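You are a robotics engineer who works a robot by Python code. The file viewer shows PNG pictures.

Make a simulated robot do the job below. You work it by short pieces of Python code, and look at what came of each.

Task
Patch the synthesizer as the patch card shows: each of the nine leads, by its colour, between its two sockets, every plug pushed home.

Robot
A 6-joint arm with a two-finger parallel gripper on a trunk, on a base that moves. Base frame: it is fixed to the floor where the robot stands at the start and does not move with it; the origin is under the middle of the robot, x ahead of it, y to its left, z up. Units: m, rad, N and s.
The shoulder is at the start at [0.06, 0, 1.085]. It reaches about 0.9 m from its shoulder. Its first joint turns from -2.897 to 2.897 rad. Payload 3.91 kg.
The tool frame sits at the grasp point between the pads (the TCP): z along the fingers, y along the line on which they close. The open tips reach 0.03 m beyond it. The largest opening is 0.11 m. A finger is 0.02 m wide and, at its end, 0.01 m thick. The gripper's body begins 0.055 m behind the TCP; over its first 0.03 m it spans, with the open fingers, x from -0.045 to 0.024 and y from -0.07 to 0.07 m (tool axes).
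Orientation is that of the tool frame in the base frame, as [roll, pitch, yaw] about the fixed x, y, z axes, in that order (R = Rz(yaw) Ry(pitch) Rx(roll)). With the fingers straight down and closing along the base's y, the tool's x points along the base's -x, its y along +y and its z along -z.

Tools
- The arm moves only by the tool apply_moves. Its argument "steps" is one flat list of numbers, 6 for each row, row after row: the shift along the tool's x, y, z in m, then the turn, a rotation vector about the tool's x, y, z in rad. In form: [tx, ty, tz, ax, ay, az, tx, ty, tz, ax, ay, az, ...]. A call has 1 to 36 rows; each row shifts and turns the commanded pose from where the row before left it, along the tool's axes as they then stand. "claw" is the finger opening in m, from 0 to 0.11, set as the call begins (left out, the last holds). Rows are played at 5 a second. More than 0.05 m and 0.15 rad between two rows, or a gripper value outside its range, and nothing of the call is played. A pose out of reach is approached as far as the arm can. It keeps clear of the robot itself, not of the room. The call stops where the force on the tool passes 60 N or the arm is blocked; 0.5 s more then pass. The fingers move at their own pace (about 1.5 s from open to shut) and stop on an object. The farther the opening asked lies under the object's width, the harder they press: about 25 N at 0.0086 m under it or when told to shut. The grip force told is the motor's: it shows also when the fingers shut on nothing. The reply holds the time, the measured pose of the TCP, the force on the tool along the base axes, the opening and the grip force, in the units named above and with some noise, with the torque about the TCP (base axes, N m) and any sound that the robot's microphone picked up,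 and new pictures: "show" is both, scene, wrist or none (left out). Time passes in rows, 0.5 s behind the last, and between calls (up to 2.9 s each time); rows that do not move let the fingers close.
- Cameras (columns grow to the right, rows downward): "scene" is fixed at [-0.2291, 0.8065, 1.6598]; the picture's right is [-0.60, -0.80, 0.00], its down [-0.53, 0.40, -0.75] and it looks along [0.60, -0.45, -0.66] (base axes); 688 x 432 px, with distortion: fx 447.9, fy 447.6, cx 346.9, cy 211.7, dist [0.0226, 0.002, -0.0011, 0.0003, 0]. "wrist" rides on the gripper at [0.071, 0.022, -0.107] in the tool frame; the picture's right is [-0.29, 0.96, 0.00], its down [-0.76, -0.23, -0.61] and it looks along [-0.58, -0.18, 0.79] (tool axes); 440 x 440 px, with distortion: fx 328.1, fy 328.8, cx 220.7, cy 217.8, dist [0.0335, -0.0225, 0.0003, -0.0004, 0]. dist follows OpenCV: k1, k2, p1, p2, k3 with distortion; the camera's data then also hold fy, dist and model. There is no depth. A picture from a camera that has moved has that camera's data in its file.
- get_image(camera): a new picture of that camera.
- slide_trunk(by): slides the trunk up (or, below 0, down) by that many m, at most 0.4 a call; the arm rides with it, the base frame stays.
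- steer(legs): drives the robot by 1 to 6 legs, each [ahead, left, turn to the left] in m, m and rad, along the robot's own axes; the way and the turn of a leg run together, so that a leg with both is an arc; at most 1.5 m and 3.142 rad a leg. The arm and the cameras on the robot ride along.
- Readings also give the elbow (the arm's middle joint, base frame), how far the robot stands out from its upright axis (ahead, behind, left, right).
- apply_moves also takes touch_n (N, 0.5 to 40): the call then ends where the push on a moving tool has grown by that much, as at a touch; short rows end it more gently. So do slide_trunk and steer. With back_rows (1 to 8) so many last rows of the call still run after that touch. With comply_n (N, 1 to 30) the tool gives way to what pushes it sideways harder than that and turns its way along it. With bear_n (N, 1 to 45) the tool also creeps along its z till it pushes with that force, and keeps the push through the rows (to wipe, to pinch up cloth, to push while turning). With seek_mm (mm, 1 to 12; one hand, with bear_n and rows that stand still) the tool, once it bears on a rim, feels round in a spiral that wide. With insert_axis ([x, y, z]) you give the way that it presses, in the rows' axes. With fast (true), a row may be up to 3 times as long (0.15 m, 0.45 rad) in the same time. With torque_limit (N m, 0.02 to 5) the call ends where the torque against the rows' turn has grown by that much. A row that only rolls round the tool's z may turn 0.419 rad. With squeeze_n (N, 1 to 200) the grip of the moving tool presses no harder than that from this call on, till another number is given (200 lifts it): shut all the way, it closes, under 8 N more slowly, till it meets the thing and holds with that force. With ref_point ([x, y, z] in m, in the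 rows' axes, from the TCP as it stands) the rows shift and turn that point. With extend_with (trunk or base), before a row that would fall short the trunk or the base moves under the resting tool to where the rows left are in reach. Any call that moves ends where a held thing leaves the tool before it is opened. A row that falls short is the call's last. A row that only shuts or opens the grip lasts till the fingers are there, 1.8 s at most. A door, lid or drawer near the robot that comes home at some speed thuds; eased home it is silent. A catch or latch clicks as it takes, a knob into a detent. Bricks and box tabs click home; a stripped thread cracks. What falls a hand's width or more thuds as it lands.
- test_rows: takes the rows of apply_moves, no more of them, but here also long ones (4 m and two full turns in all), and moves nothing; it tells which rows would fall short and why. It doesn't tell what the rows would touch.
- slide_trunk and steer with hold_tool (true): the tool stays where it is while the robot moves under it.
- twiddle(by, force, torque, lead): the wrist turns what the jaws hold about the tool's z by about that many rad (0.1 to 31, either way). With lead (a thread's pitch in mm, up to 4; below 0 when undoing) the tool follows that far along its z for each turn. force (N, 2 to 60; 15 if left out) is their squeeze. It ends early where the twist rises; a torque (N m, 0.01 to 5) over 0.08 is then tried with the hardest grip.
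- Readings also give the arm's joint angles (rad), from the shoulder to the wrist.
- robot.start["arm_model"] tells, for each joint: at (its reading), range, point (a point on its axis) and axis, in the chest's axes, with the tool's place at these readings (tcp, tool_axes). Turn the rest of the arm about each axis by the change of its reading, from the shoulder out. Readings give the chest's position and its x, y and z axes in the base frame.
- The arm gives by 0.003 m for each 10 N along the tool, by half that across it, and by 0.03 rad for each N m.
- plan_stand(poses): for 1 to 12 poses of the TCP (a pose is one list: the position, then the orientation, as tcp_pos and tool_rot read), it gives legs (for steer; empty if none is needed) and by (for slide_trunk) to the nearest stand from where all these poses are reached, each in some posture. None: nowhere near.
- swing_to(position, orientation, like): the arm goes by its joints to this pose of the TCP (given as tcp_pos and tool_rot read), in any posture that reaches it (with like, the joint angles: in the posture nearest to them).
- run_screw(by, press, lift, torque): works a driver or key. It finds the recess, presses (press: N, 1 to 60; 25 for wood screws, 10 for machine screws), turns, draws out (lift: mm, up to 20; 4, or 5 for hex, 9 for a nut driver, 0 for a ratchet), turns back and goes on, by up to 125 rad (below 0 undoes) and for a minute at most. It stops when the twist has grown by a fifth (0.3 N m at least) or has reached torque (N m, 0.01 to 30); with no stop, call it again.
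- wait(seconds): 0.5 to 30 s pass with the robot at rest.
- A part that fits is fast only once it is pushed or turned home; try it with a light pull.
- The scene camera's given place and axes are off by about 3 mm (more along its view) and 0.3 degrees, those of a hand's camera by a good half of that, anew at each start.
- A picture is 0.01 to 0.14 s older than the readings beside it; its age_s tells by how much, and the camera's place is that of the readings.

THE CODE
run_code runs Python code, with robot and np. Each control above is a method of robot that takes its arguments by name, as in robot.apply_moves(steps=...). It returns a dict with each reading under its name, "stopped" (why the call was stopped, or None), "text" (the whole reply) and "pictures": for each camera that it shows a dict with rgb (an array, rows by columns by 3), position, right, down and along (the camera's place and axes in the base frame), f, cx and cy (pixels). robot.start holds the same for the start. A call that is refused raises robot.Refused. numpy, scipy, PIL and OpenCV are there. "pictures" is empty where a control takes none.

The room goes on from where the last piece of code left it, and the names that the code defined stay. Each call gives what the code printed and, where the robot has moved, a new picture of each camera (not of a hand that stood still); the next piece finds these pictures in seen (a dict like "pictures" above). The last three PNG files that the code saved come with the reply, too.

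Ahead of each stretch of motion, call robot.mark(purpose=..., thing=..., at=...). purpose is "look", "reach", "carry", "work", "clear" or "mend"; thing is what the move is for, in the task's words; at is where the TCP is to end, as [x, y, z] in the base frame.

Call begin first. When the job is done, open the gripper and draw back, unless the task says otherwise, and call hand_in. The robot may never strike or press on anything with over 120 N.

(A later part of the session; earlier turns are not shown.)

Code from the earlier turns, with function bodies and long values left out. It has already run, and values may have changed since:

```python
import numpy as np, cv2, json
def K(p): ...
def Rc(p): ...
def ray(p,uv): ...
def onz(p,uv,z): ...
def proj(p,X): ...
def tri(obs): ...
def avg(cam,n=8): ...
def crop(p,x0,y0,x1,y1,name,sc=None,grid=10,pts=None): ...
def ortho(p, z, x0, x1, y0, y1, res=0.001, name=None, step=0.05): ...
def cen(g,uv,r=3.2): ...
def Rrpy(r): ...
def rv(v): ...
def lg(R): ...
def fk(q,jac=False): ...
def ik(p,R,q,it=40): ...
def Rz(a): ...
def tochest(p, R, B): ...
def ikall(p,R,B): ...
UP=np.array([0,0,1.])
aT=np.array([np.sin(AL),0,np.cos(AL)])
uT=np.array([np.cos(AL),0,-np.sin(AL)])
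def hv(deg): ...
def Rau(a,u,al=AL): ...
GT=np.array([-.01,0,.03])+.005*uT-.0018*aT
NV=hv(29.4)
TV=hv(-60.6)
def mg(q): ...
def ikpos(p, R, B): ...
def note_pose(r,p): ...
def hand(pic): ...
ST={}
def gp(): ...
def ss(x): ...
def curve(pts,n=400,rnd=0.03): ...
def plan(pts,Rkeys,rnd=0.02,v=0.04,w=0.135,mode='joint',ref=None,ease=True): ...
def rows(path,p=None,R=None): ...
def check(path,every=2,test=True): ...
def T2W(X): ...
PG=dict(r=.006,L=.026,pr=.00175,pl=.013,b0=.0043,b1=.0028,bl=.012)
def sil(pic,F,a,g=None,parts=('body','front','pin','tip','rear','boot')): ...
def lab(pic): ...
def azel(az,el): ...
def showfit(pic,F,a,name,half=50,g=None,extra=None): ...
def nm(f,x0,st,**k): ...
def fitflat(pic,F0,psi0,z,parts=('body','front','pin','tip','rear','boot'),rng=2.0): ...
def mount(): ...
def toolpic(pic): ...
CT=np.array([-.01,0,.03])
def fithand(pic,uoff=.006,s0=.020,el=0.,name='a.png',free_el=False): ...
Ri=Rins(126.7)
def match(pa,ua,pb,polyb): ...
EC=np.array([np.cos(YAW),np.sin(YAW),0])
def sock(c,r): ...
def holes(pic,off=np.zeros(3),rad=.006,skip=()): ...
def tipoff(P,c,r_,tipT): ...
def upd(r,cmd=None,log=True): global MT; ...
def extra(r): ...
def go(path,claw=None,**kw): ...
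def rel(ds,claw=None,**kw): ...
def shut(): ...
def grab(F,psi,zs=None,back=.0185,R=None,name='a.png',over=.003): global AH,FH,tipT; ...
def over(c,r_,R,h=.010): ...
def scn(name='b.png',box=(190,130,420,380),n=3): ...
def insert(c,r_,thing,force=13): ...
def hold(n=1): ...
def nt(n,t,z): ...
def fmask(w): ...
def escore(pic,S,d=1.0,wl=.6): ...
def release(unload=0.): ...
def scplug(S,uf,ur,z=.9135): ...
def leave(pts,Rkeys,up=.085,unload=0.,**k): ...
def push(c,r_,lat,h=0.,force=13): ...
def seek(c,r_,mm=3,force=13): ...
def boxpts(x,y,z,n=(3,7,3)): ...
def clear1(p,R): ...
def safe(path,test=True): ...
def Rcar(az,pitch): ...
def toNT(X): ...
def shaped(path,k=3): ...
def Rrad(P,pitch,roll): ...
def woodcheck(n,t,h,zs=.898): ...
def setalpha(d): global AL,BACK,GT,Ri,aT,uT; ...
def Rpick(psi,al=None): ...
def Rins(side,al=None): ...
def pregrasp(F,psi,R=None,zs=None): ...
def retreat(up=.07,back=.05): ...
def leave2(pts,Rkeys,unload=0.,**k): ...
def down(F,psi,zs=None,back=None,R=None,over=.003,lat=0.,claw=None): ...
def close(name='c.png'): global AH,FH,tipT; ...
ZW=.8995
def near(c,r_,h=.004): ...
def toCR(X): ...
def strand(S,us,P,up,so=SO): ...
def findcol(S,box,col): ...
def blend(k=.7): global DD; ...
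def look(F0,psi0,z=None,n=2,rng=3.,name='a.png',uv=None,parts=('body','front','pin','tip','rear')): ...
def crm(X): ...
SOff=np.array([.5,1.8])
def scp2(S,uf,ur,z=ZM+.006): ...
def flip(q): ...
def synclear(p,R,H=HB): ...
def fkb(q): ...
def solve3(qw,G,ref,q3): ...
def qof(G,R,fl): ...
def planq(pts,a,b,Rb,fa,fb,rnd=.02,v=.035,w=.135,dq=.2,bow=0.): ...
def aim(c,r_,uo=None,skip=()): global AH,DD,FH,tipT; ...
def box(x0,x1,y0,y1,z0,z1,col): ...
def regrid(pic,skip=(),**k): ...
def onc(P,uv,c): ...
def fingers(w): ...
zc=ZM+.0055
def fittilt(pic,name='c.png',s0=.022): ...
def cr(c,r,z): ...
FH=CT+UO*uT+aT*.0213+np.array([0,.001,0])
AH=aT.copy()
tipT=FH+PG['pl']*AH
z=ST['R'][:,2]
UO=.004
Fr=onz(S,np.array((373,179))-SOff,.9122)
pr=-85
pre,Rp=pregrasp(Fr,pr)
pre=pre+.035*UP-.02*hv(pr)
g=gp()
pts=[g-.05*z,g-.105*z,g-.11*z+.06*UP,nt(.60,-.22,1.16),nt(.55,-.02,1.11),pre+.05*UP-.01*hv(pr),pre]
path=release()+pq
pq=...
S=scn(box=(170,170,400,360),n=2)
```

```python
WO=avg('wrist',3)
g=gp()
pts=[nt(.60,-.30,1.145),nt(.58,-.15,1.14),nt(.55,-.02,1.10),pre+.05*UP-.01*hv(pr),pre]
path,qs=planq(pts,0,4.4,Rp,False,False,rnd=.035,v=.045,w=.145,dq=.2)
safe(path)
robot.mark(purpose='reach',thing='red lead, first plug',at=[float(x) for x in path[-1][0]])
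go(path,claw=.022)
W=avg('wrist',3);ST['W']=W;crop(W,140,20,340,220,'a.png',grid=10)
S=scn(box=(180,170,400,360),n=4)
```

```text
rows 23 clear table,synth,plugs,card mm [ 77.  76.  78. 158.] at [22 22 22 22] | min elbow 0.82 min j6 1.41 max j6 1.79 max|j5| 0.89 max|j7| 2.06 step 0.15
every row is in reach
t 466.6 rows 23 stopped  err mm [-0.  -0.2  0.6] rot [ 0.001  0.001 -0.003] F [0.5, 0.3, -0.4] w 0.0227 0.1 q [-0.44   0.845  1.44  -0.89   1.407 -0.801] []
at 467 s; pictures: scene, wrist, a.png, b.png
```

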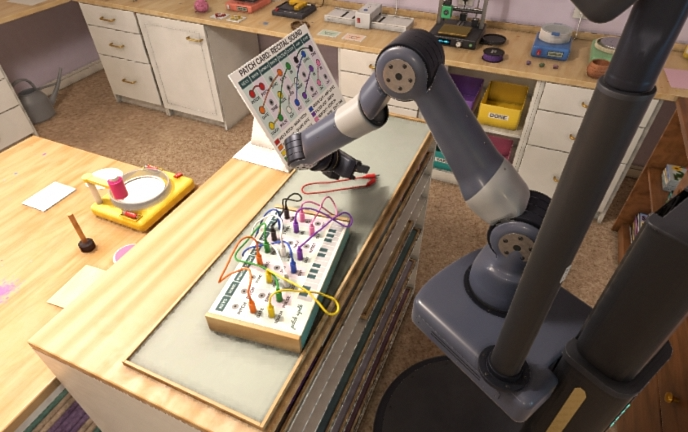

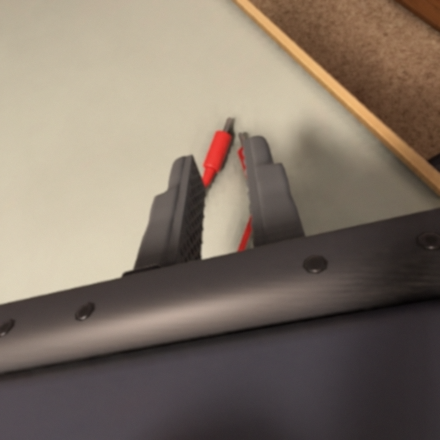

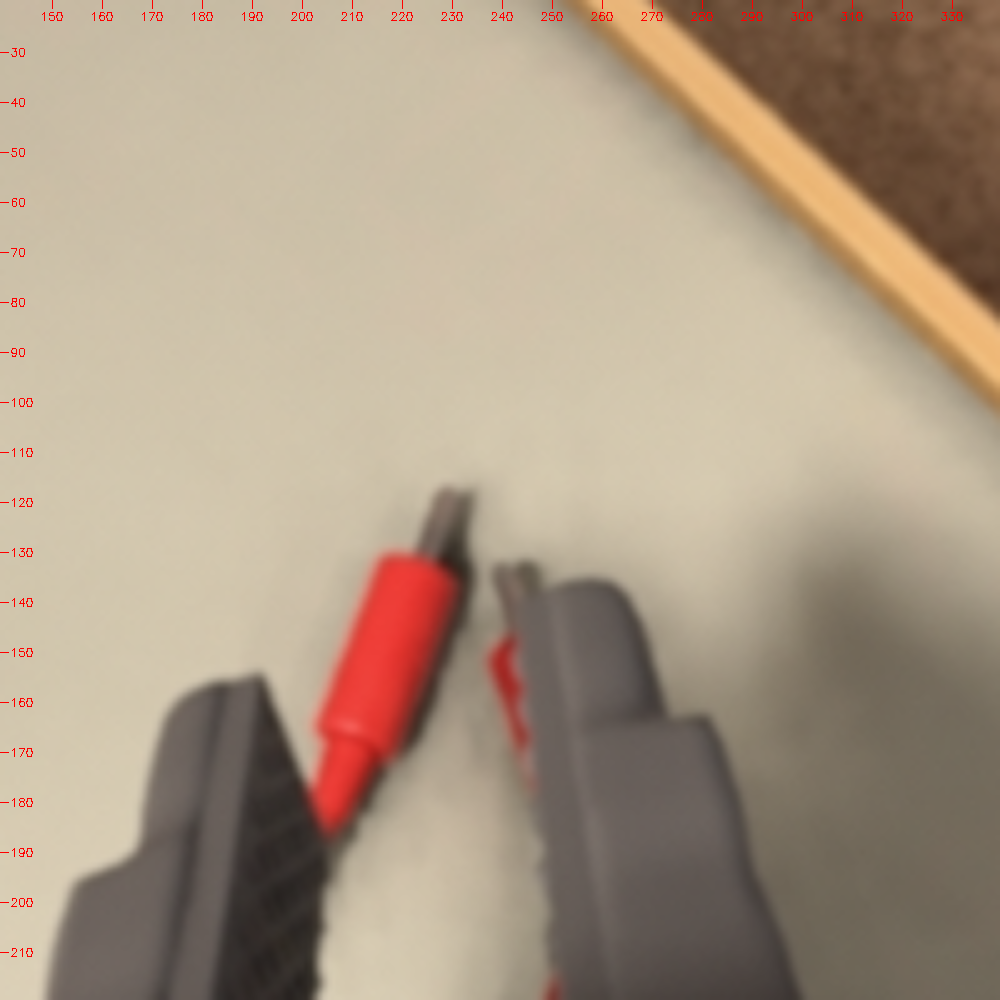

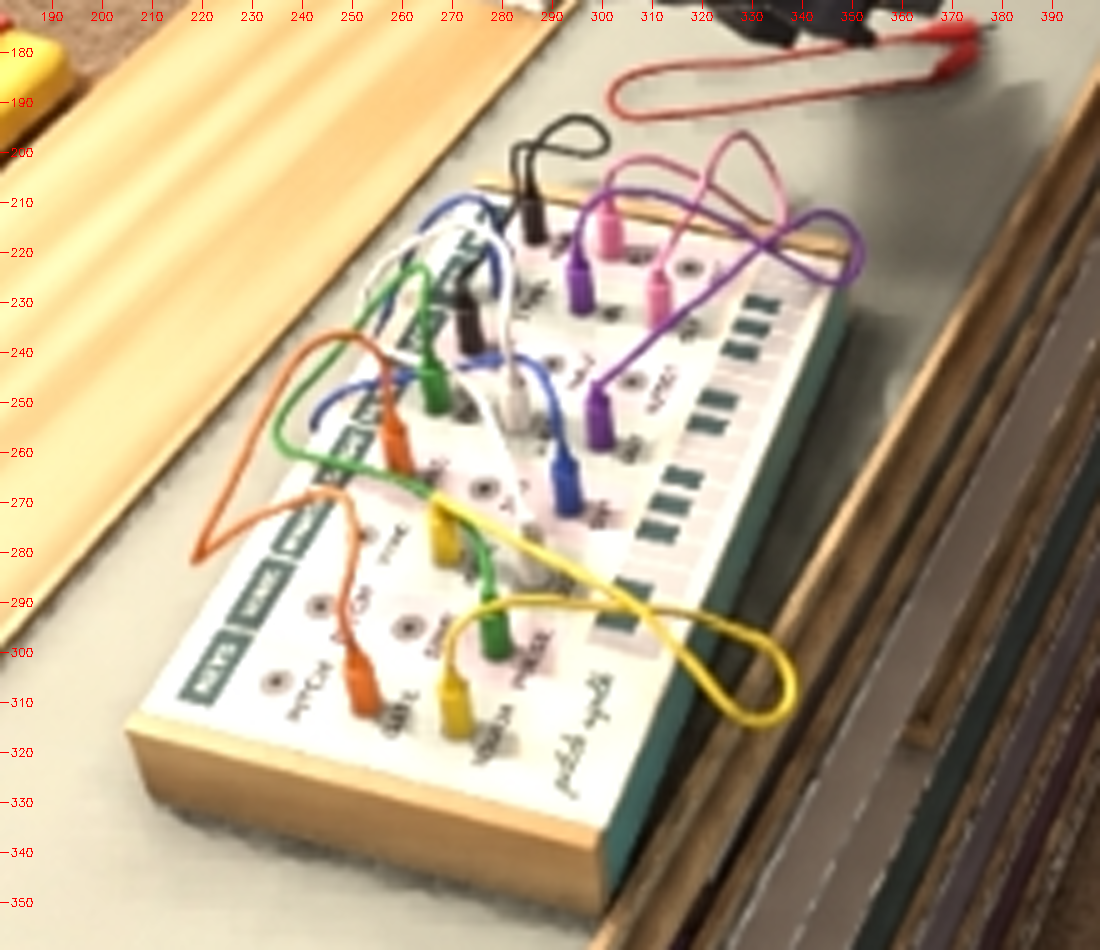

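```python
strand(S,[(249,295),(250,283),(249.5,273),(244,268),(235,271),(225,277),(220,281)],WO,[(101,0),(98,60),(105,88),(130,103),(165,107),(200,88),(235,50),(255,20),(262,0)])
tip=onz(W,(239.8,132.8),zc);e1=onz(W,(238,152),zc);e2=onz(W,(246.3,177),zc);d=e1-e2;pr=np.degrees(np.arctan2(d[1],d[0]));Fr=tip-.0138*hv(pr);print(Fr,pr)
pre,Rp=pregrasp(Fr,pr);path=plan([pre+.008*UP,pre],[(0,1,Rp,'slerp')],v=.02,rnd=.005);safe(path)
go(path)
F,psi=look(Fr,pr,rng=4.)
```

```text
(249, 295) [-0.071  1.012  1.002] res 0.7
(250, 283) [0.074 1.115 1.031] res 0.8
(249.5, 273) [0.619 0.833 1.032] res 0.4
(244, 268) [1.204 0.177 1.014] res 1.3
(235, 271) [0.224 0.338 1.048] res 0.2
(225, 277) [ 0.938 -0.887  0.986] res 0.2
(220, 281) [-1.101  0.432  1.079] res 0.8
[0.51201399 0.15372906 0.9127    ] -79.41149634823539
rows 4 clear table,synth,plugs,card mm [ 42.  50.  53. 159.] at [3 3 3 0] | min elbow 1.46 min j6 1.26 max j6 1.38 max|j5| 0.99 max|j7| 0.79 step 0.06
every row is in reach
t 467.7 rows 4 stopped  err mm [-2.8 -1.9 -0.3] rot [0.    0.    0.001] F [-0.2, 0.9, -0.5] w 0.0227 0.0 q [-0.429  0.857  1.581 -0.991  1.253 -0.721] []
plug [0.5103 0.1523 0.9122] [0.519 0.118 0.912] -78.0 score 3.85 shift [2.4 2.  0. ]
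at 468 s; pictures: scene, wrist, a.png
```

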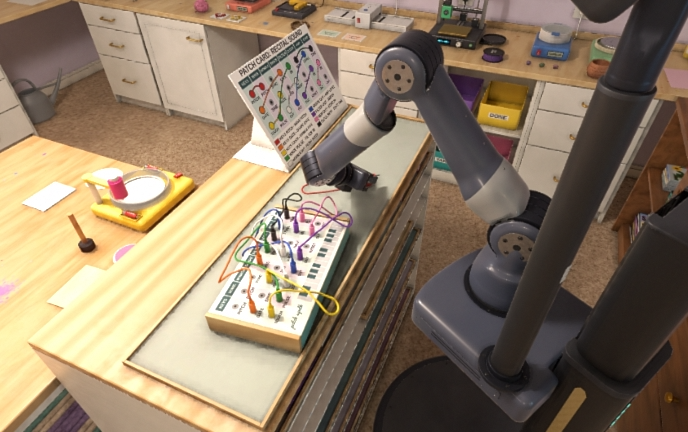

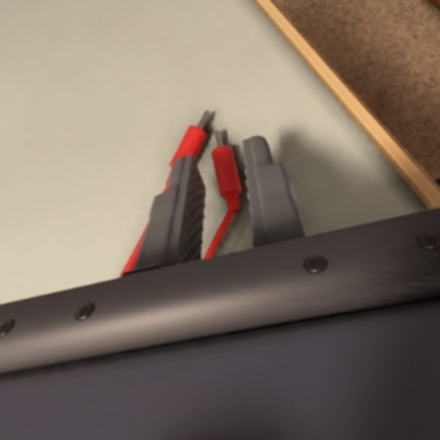

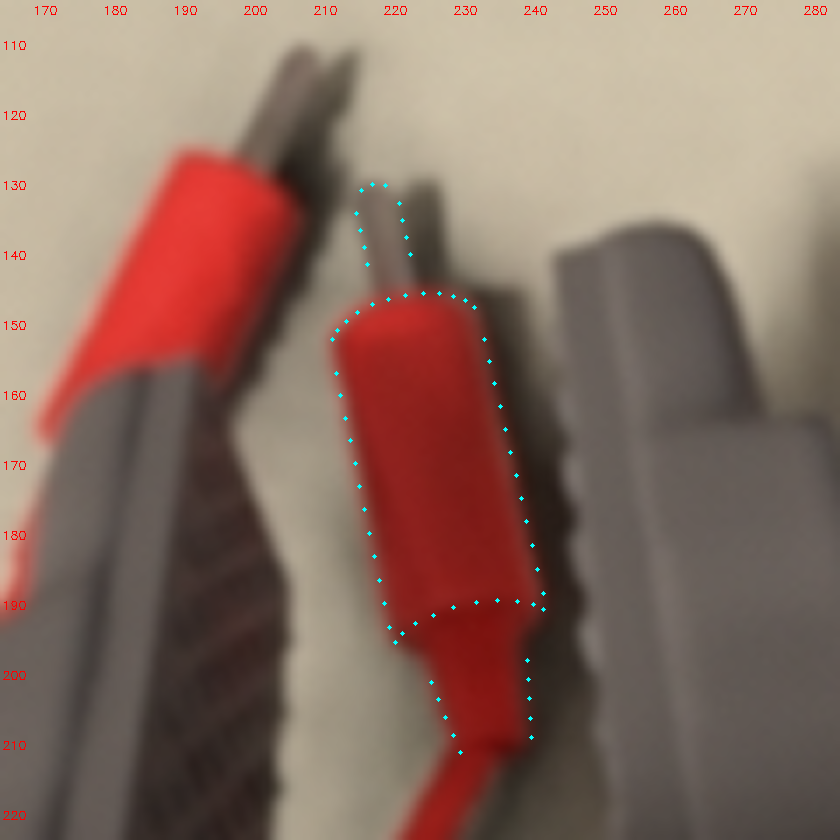

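```python
st,z=down(F,psi,back=.0205,claw=.019,lat=.0005)
if st and z<.916: close()
```

```text
t 469.7 rows 10 stopped stopped in row 7: the force on the tool changed by as much a err mm [ 0.8 -2.7  3.9] rot [-0.003  0.002 -0.003] F [0.0, -0.2, -0.6] w 0.0194 0.0 q [-0.41   0.894  1.595 -1.033  1.21  -0.693] []
grip z 0.913
t 470.2 rows 1 stopped  err mm [-0.7  1.1  0.2] rot [ 0.003 -0.003 -0.003] F [0.2, 0.3, 1.7] w 0.0106 24.9 q [-0.412  0.89   1.599 -1.031  1.204 -0.686] []
in hand: s,y,yaw [17.13  0.57  1.01] score 4.04 tip px [216.7 124.6]
at 470 s; pictures: scene, wrist, c.png
```

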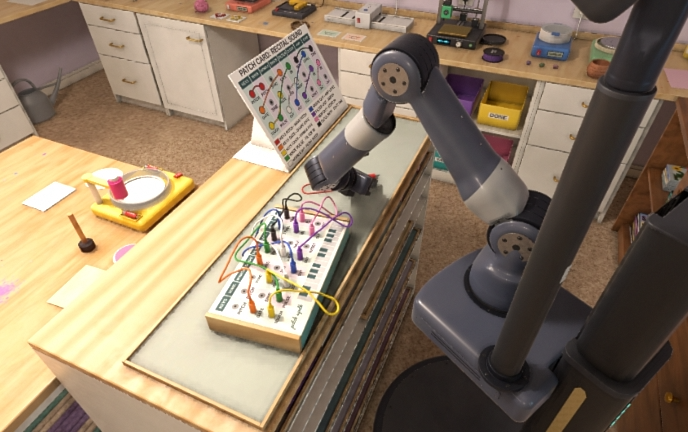

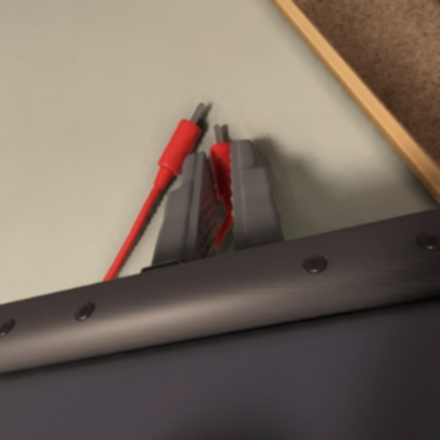

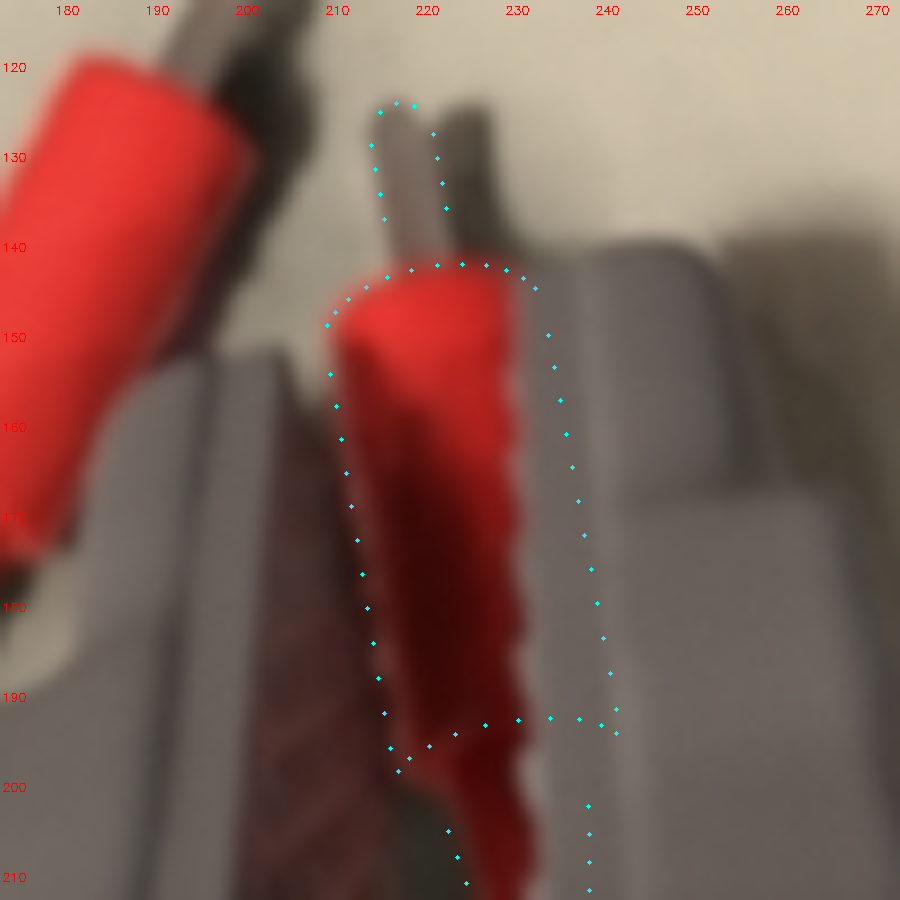

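```python
g=gp();print(toNT(g))
pts=[g+.05*UP,nt(.535,.115,1.20),nt(.565,.11,1.305),nt(.69,-.02,1.305),nt(.83,-.27,1.30),nt(.868,-.55,1.287)]
path=plan(pts,[(1,3,Rrad(pts[2],62,-45)),(3,4,Rrad(pts[3],72,10)),(4,5.8,Rrad(pts[5],17,90))],rnd=.045,v=.049,w=.147)
print(len(path))
if len(path)<=33: path=shaped(path)
elif len(path)<=34: path=shaped(path,2)
safe(path)
st=np.array(rows(path)).reshape(-1,6);print(len(path),np.linalg.norm(st[:,:3],axis=1).max(),np.linalg.norm(st[:,3:],axis=1).max())
assert len(path)<=36
robot.mark(purpose='carry',thing='red lead',at=[float(x) for x in path[-1][0]])
go(path)
S=scn(box=(0,150,420,370),n=1)
```

```text
[0.525 0.1   0.913]
33
rows 36 clear table,synth,plugs,card mm [ 34.  51.  52. 164.] at [0 0 0 0] | min elbow 0.33 min j6 0.46 max j6 1.57 max|j5| 1.03 max|j7| 1.59 step 0.17
every row is in reach
36 0.0429285262775756 0.13762359558903334
t 477.9 rows 36 stopped  err mm [-1.1  0.7  1. ] rot [0.006 0.002 0.001] F [0.5, 0.0, 0.3] w 0.0106 24.8 q [-1.054  0.993  0.349 -0.016  0.52   1.592] []
at 478 s; pictures: scene, wrist, b.png
```

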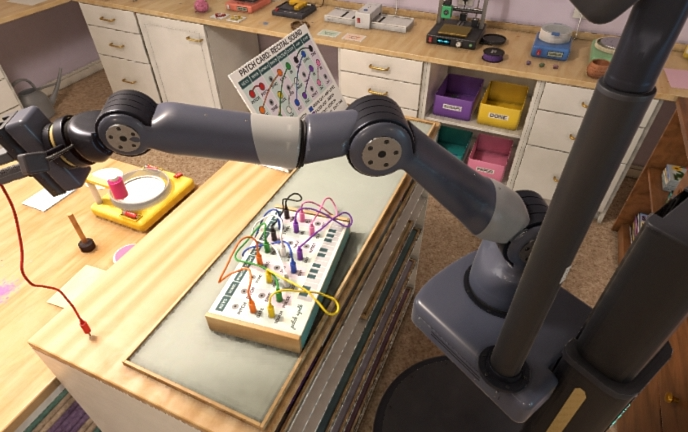

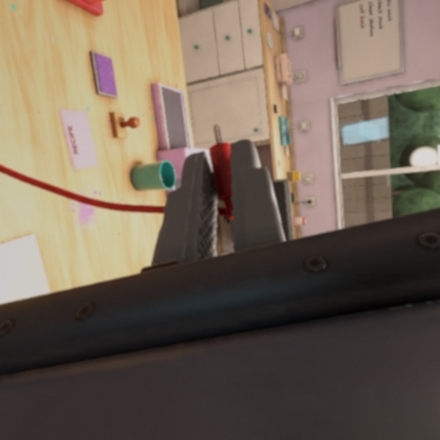

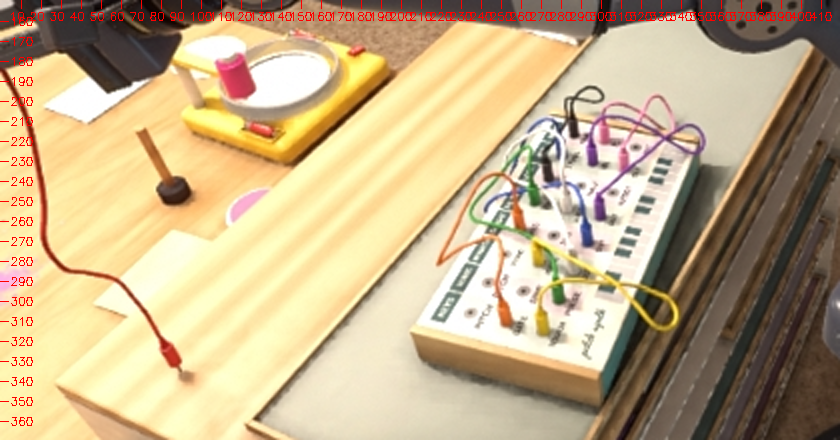

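```python
for i in range(3):
    Sx=avg('scene',1);uv=findcol(Sx,(20,295,160,350),'red');print(uv.round(1),toNT(onz(Sx,uv,.925)))
S=avg('scene',3);crop(S,0,160,140,360,'b.png',grid=10)
print(toNT(onz(S,(92,337),ZW)))
```

```text
[ 85.4 327.8] [ 0.853 -0.556  0.925]
[ 85.4 327.8] [ 0.853 -0.556  0.925]
[ 85.4 327.8] [ 0.853 -0.556  0.925]
[ 0.847 -0.557  0.9  ]
at 478 s; pictures: b.png
```

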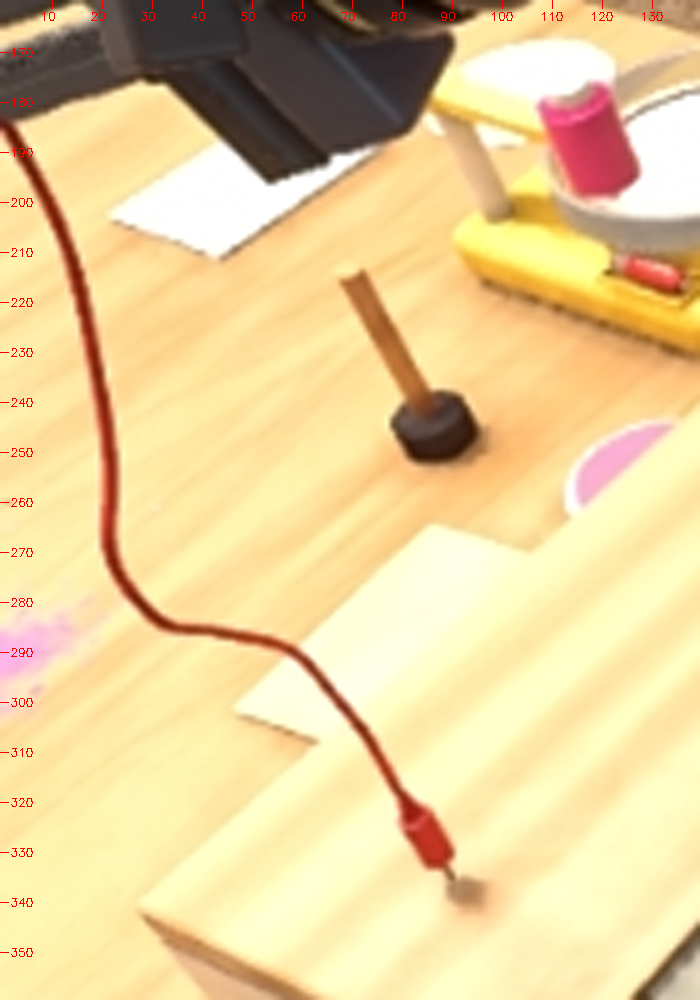

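```python
C0=nt(.848,-.555,.905);dr=NV*-.864+TV*.504
e=over(0,0,Ri,h=.007)
pts=[nt(.842,-.535,1.275),C0+.105*dr+[0,0,.338],C0+.185*dr+[0,0,.275],C0+.25*dr+[0,0,.175],e+.022*UP-.005*EC,e]
path=plan(pts,[(0,3,Rrad(pts[2],68,62)),(3,5.3,Ri)],rnd=.015,v=.024,w=.13)
safe(path)
for i,(p,R) in list(enumerate(path))[::2]:
    G=p+R@GT;d=C0-G;d/=np.linalg.norm(d);d=d*.7-UP*.3;d/=np.linalg.norm(d);dt=R.T@d;print(i,toNT(G),ikpos(p,R,ST['B']).round(2),'pull y,u',dt[1].round(2),(dt@uT).round(2),'dist',np.linalg.norm(G-C0).round(3))
```

```text
rows 24 clear table,synth,plugs,card mm [116.  89.  80. 521.] at [23 23 23 11] | min elbow 0.42 min j6 0.52 max j6 1.73 max|j5| 0.49 max|j7| 2.23 step 0.11
every row is in reach
0 [ 0.858 -0.545  1.283] [-1.05  0.96  0.42 -0.02  0.52  1.57] pull y,u -0.95 -0.15 dist 0.378
2 [ 0.822 -0.527  1.267] [-1.06  0.84  0.58 -0.02  0.62  1.5 ] pull y,u -0.85 -0.21 dist 0.364
4 [ 0.787 -0.513  1.254] [-1.07  0.78  0.62 -0.02  0.82  1.4 ] pull y,u -0.69 -0.29 dist 0.357
6 [ 0.754 -0.5    1.239] [-1.08  0.76  0.6  -0.02  1.04  1.3 ] pull y,u -0.47 -0.38 dist 0.351
8 [ 0.726 -0.484  1.215] [-1.08  0.76  0.6  -0.01  1.22  1.19] pull y,u -0.24 -0.48 dist 0.34
10 [ 0.696 -0.466  1.187] [-1.08  0.74  0.67 -0.    1.32  1.1 ] pull y,u -0.02 -0.57 dist 0.332
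12 [ 0.673 -0.453  1.152] [-1.1   0.73  0.76 -0.06  1.36  1.23] pull y,u 0.19 -0.59 dist 0.32
14 [ 0.656 -0.443  1.123] [-1.14  0.78  0.75 -0.15  1.46  1.44] pull y,u 0.41 -0.5 dist 0.311
16 [ 0.641 -0.435  1.097] [-1.17  0.84  0.73 -0.25  1.56  1.65] pull y,u 0.58 -0.32 dist 0.306
18 [ 0.628 -0.428  1.069] [-1.21  0.91  0.71 -0.34  1.65  1.86] pull y,u 0.67 -0.1 dist 0.303
20 [ 0.616 -0.422  1.039] [-1.25  0.99  0.71 -0.43  1.72  2.06] pull y,u 0.71 0.13 dist 0.299
22 [ 0.607 -0.415  1.   ] [-1.27  1.05  0.75 -0.49  1.72  2.22] pull y,u 0.72 0.3 dist 0.294
at 478 s; pictures: scene, wrist
```

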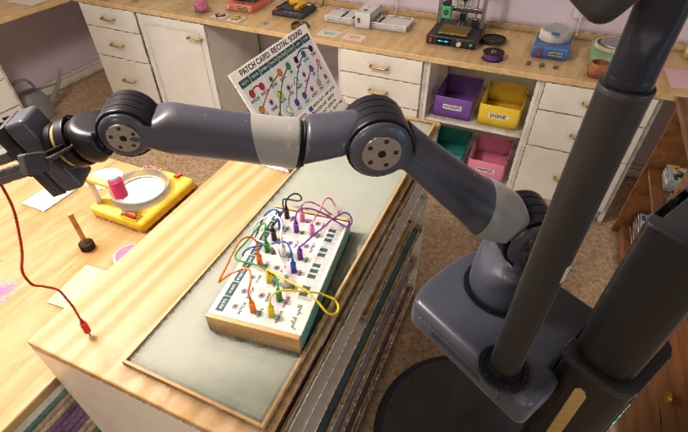

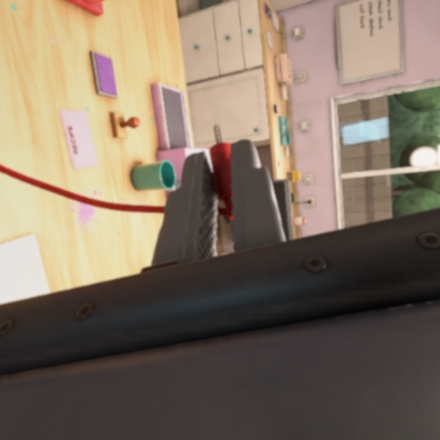

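```python
robot.mark(purpose='carry',thing='red lead',at=[float(x) for x in path[-1][0]])
go(path);aim(0,0)
S=scn(box=(60,200,340,420),n=1)
```

```text
t 483.1 rows 24 stopped  err mm [ 0.2 -1.1  1.6] rot [-0.002  0.     0.005] F [-0.8, 0.2, 0.5] w 0.0106 25.1 q [-1.272  1.047  0.775 -0.487  1.691  2.231] []
grid {(0, 0): 0.01, (1, 1): 0.01} shift mm [-0.2  -0.94 -0.86] rot [ 0.0001 -0.     -0.0001]
in hand: s,y,yaw [16.54  1.4  -1.47] score 3.94 tip px [215.9 125.9]
tip - socket (right,front,up) mm [0.98 1.32 9.03] axis [0.001 0.027]
at 485 s; pictures: scene, wrist, a.png, b.png
```

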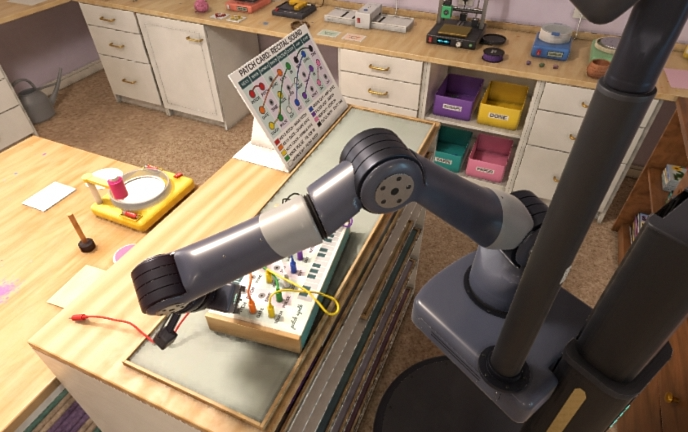

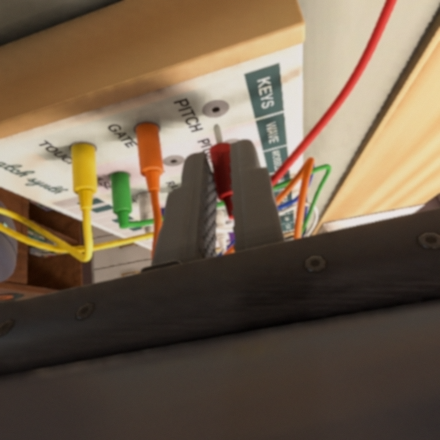

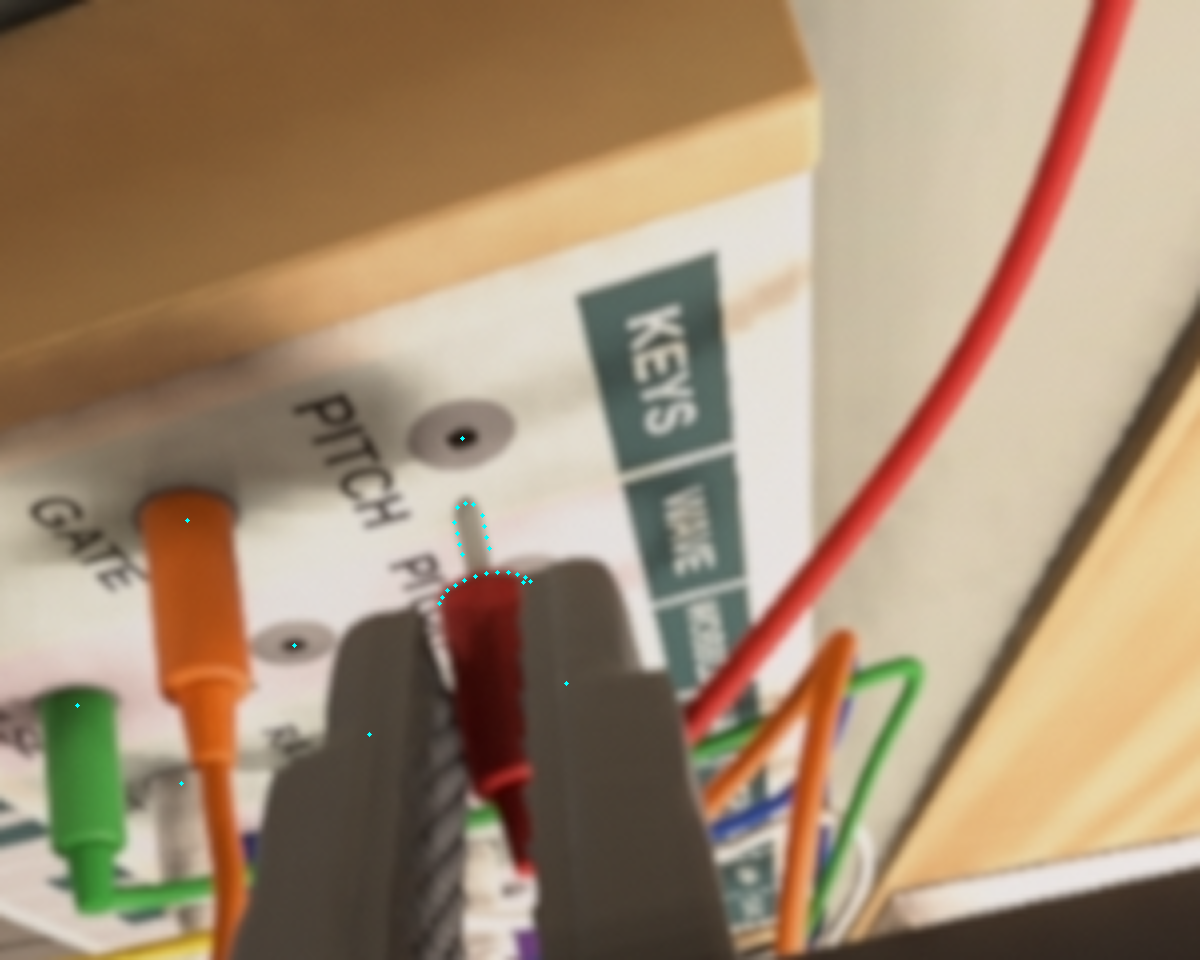

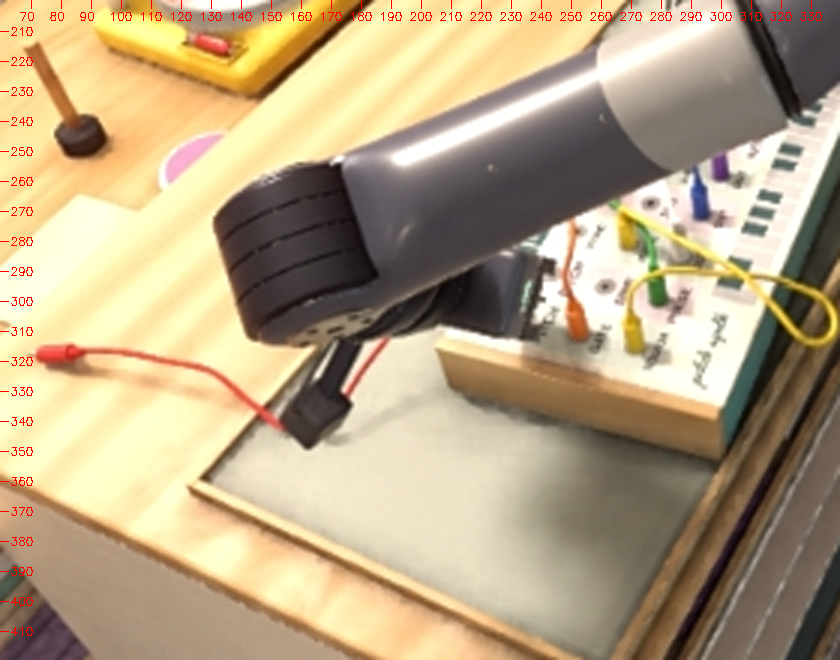

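```python
path=plan([over(1,0,Ri,h=.005)],[],v=.011)
robot.mark(purpose='carry',thing='red lead',at=[float(x) for x in path[-1][0]])
go(path);aim(1,0);blend(1.)
```

```text
t 486.4 rows 5 stopped  err mm [-0.1 -0.   1.1] rot [-0.001  0.     0.004] F [-0.4, -0.5, 0.0] w 0.0106 25.1 q [-1.22   0.991  0.894 -0.501  1.613  2.215] []
grid {(0, 0): 0.17, (1, 0): 0.35, (1, 1): 0.08} shift mm [-0.16  1.12  0.22] rot [0.0002 0.0007 0.0018]
in hand: s,y,yaw [16.51  1.39 -1.46] score 4.09 tip px [215.9 126. ]
tip - socket (right,front,up) mm [-1.07 -0.56  6.99] axis [-0.     0.027]
use [-1.03 -0.63  6.99]
at 486 s; pictures: scene, wrist, a.png
```

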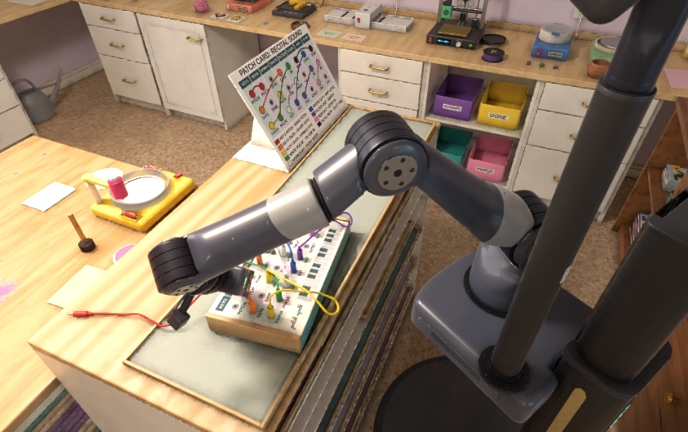

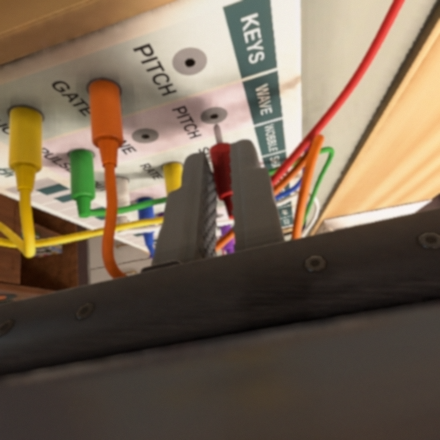

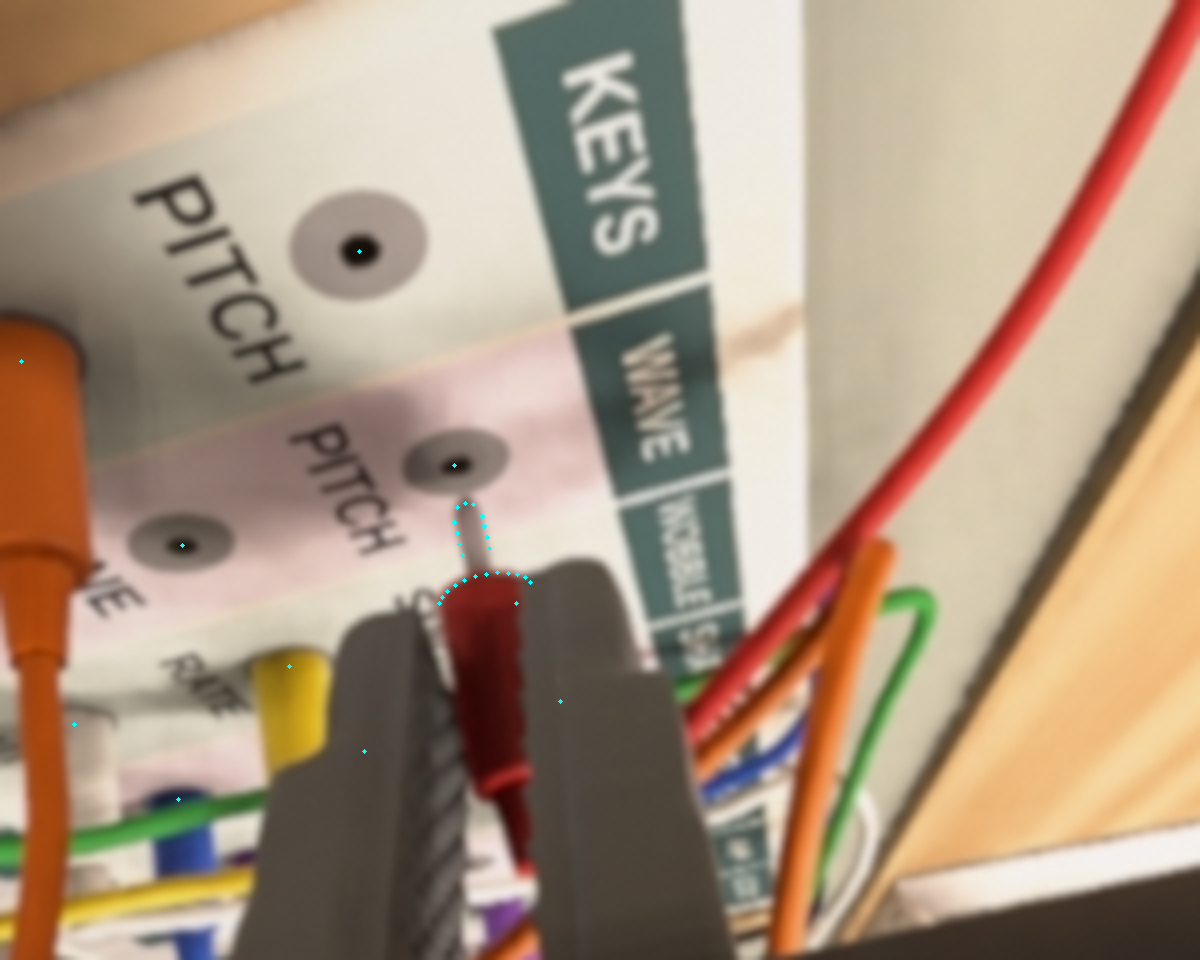

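```python
r=insert(1,0,'red lead, plug into WAVE PITCH')
S=scn(box=(55,290,135,345),n=3)
```

```text
t 489.9 rows 15 stopped stopped in row 14: the force on the tool changed by as much  err mm [-0.6  1.8  6.9] rot [-0.003 -0.005  0.002] F [2.5, -0.8, 1.7] w 0.0106 24.7 q [-1.223  1.021  0.902 -0.506  1.585  2.239] ['heard: snap']
grid {(1, 1): 0.0} shift mm [ 0.01 -0.12  0.21] rot [-0. -0. -0.]
tip - socket (right,front,up) mm [  0.05   0.08 -13.3 ] axis [0.006 0.024]
SNAP (1, 0)
at 491 s; pictures: scene, wrist, a.png, b.png
```

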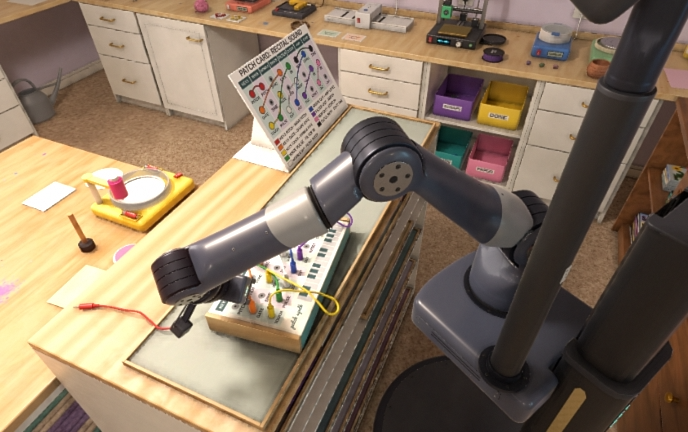

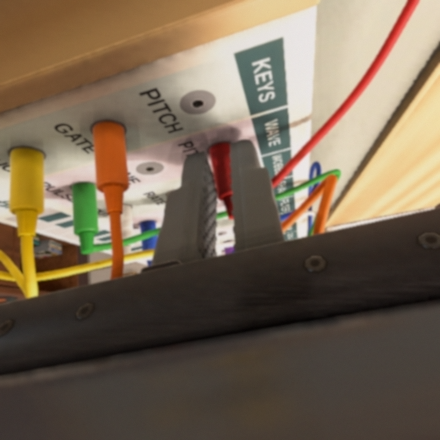

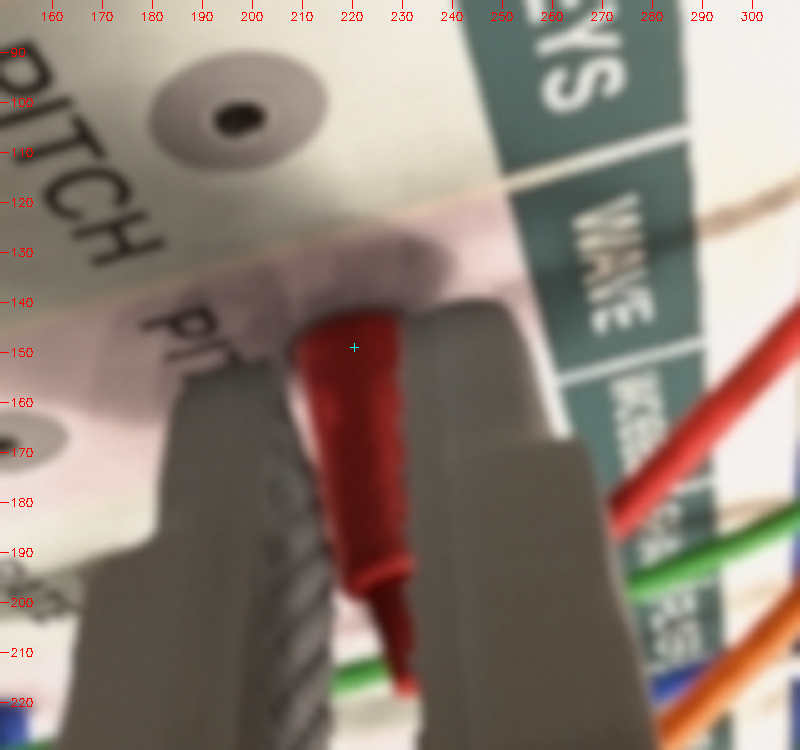

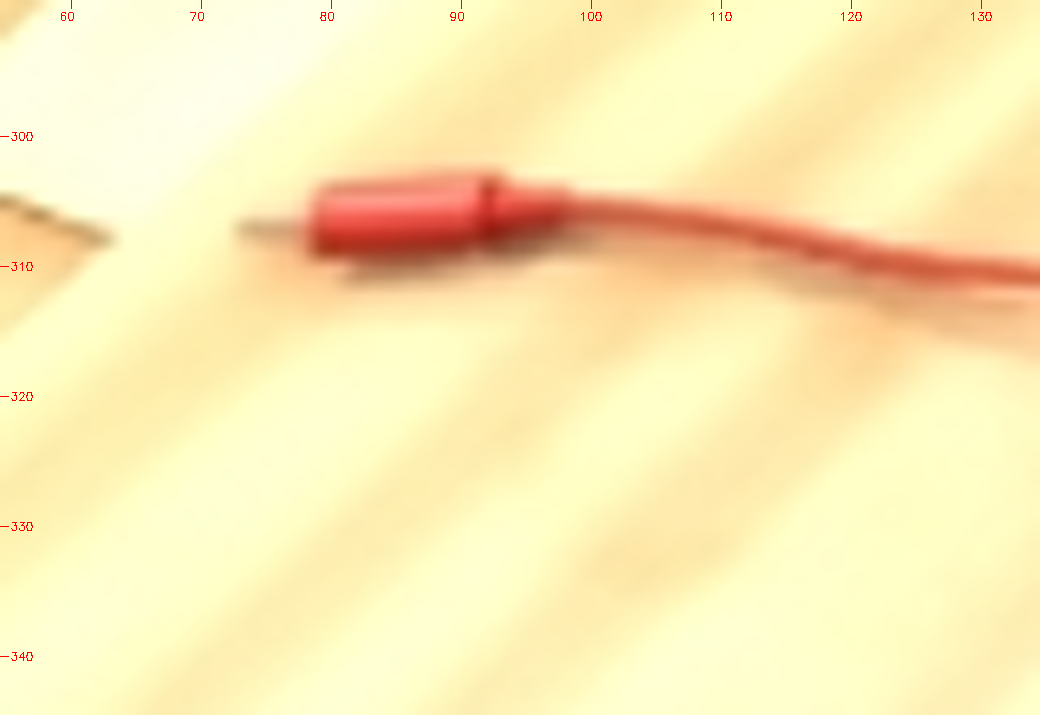

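```python
F2,p2=scplug(S,(79,306.8),(93,305.6),z=ZW+.006);F2+=np.array([-.002,.002,0]);print(toNT(F2))
for al in (35,40,45):
    setalpha(al)
    for h in (p2-5,p2,p2+5,p2+10):
        R_=Rpick(h);G=F2-BACK*hv(p2);G[2]=.9055;q=ikpos(G-R_@GT,R_,ST['B']);print(al,round(h),None if q is None else q.round(2),(clear1(G-R_@GT,R_)[0]*1e3).round(0))
setalpha(35)
```

```text
scene plug [0.553 0.899 0.906] 59 0.027
[ 0.922 -0.515  0.906]
35 54 [-0.98  1.44  0.41 -0.1   0.34 -3.02] [ 15.  66.  55. 450.]
35 59 [-0.96  1.44  0.4   0.17  0.35  2.94] [ 15.  69.  57. 432.]
35 64 [-0.94  1.45  0.38  0.4   0.39  2.66] [ 15.  71.  60. 415.]
35 69 [-0.91  1.47  0.34  0.56  0.46  2.46] [ 15.  70.  59. 399.]
40 54 [-0.98  1.47  0.28 -0.06  0.52 -3.06] [ 24.  79.  59. 455.]
40 59 [-0.96  1.47  0.28  0.11  0.52  3.01] [ 24.  80.  60. 438.]
40 64 [-0.94  1.48  0.26  0.26  0.55  2.8 ] [ 24.  79.  63. 422.]
40 69 [-0.92  1.51  0.21  0.39  0.61  2.63] [ 24.  78.  66. 407.]
45 54 [-0.98  1.55  0.07 -0.04  0.73 -3.08] [ 33.  83.  56. 461.]
45 59 [-0.96  1.55  0.07  0.07  0.74  3.04] [ 33.  83.  58. 445.]
45 64 [-0.94  1.57  0.03  0.18  0.77  2.89] [ 33.  82.  58. 430.]
45 69 None [ 33. 124. 135. 416.]
at 491 s; pictures: none, as the robot has not moved
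```

```python
z=ST['R'][:,2];g=gp()
Rp=Rpick(65);G=F2-BACK*hv(p2);G[2]=ZW+.005;pre=G-.012*Rp[:,2]+.016*UP
pts=[g-.035*z,g-.085*z,nt(.70,-.47,1.05),pre+.045*UP-.03*hv(65),pre]
pq,qs=planq(pts,1.3,4.4,Rp,False,False,rnd=.03,v=.035)
path=release()+pq
safe(path)
robot.mark(purpose='reach',thing='red lead, second plug',at=[float(x) for x in path[-1][0]])
go(path,claw=.022)
F,psi=look(F2,p2,z=ZW+.006,rng=8.)
S=scn(box=(40,220,340,400),n=1)
```

```text
rows 20 clear table,synth,plugs,card mm [ 37.  62.  40. 409.] at [19  0  0 18] | min elbow 0.48 min j6 0.37 max j6 1.71 max|j5| 0.51 max|j7| 2.58 step 0.13
every row is in reach
t 499.2 rows 20 stopped  err mm [ 0.2 -0.6  1.4] rot [ 0.     0.    -0.002] F [-1.0, -0.3, 0.7] w 0.0218 0.1 q [-0.93   1.358  0.499  0.478  0.37   2.574] []
plug [0.5615 0.8947 0.9055] [ 0.928 -0.504  0.906] 58.6 score 3.66 shift [-0.6  0.5 -0. ]
at 499 s; pictures: scene, wrist, a.png, b.png
```

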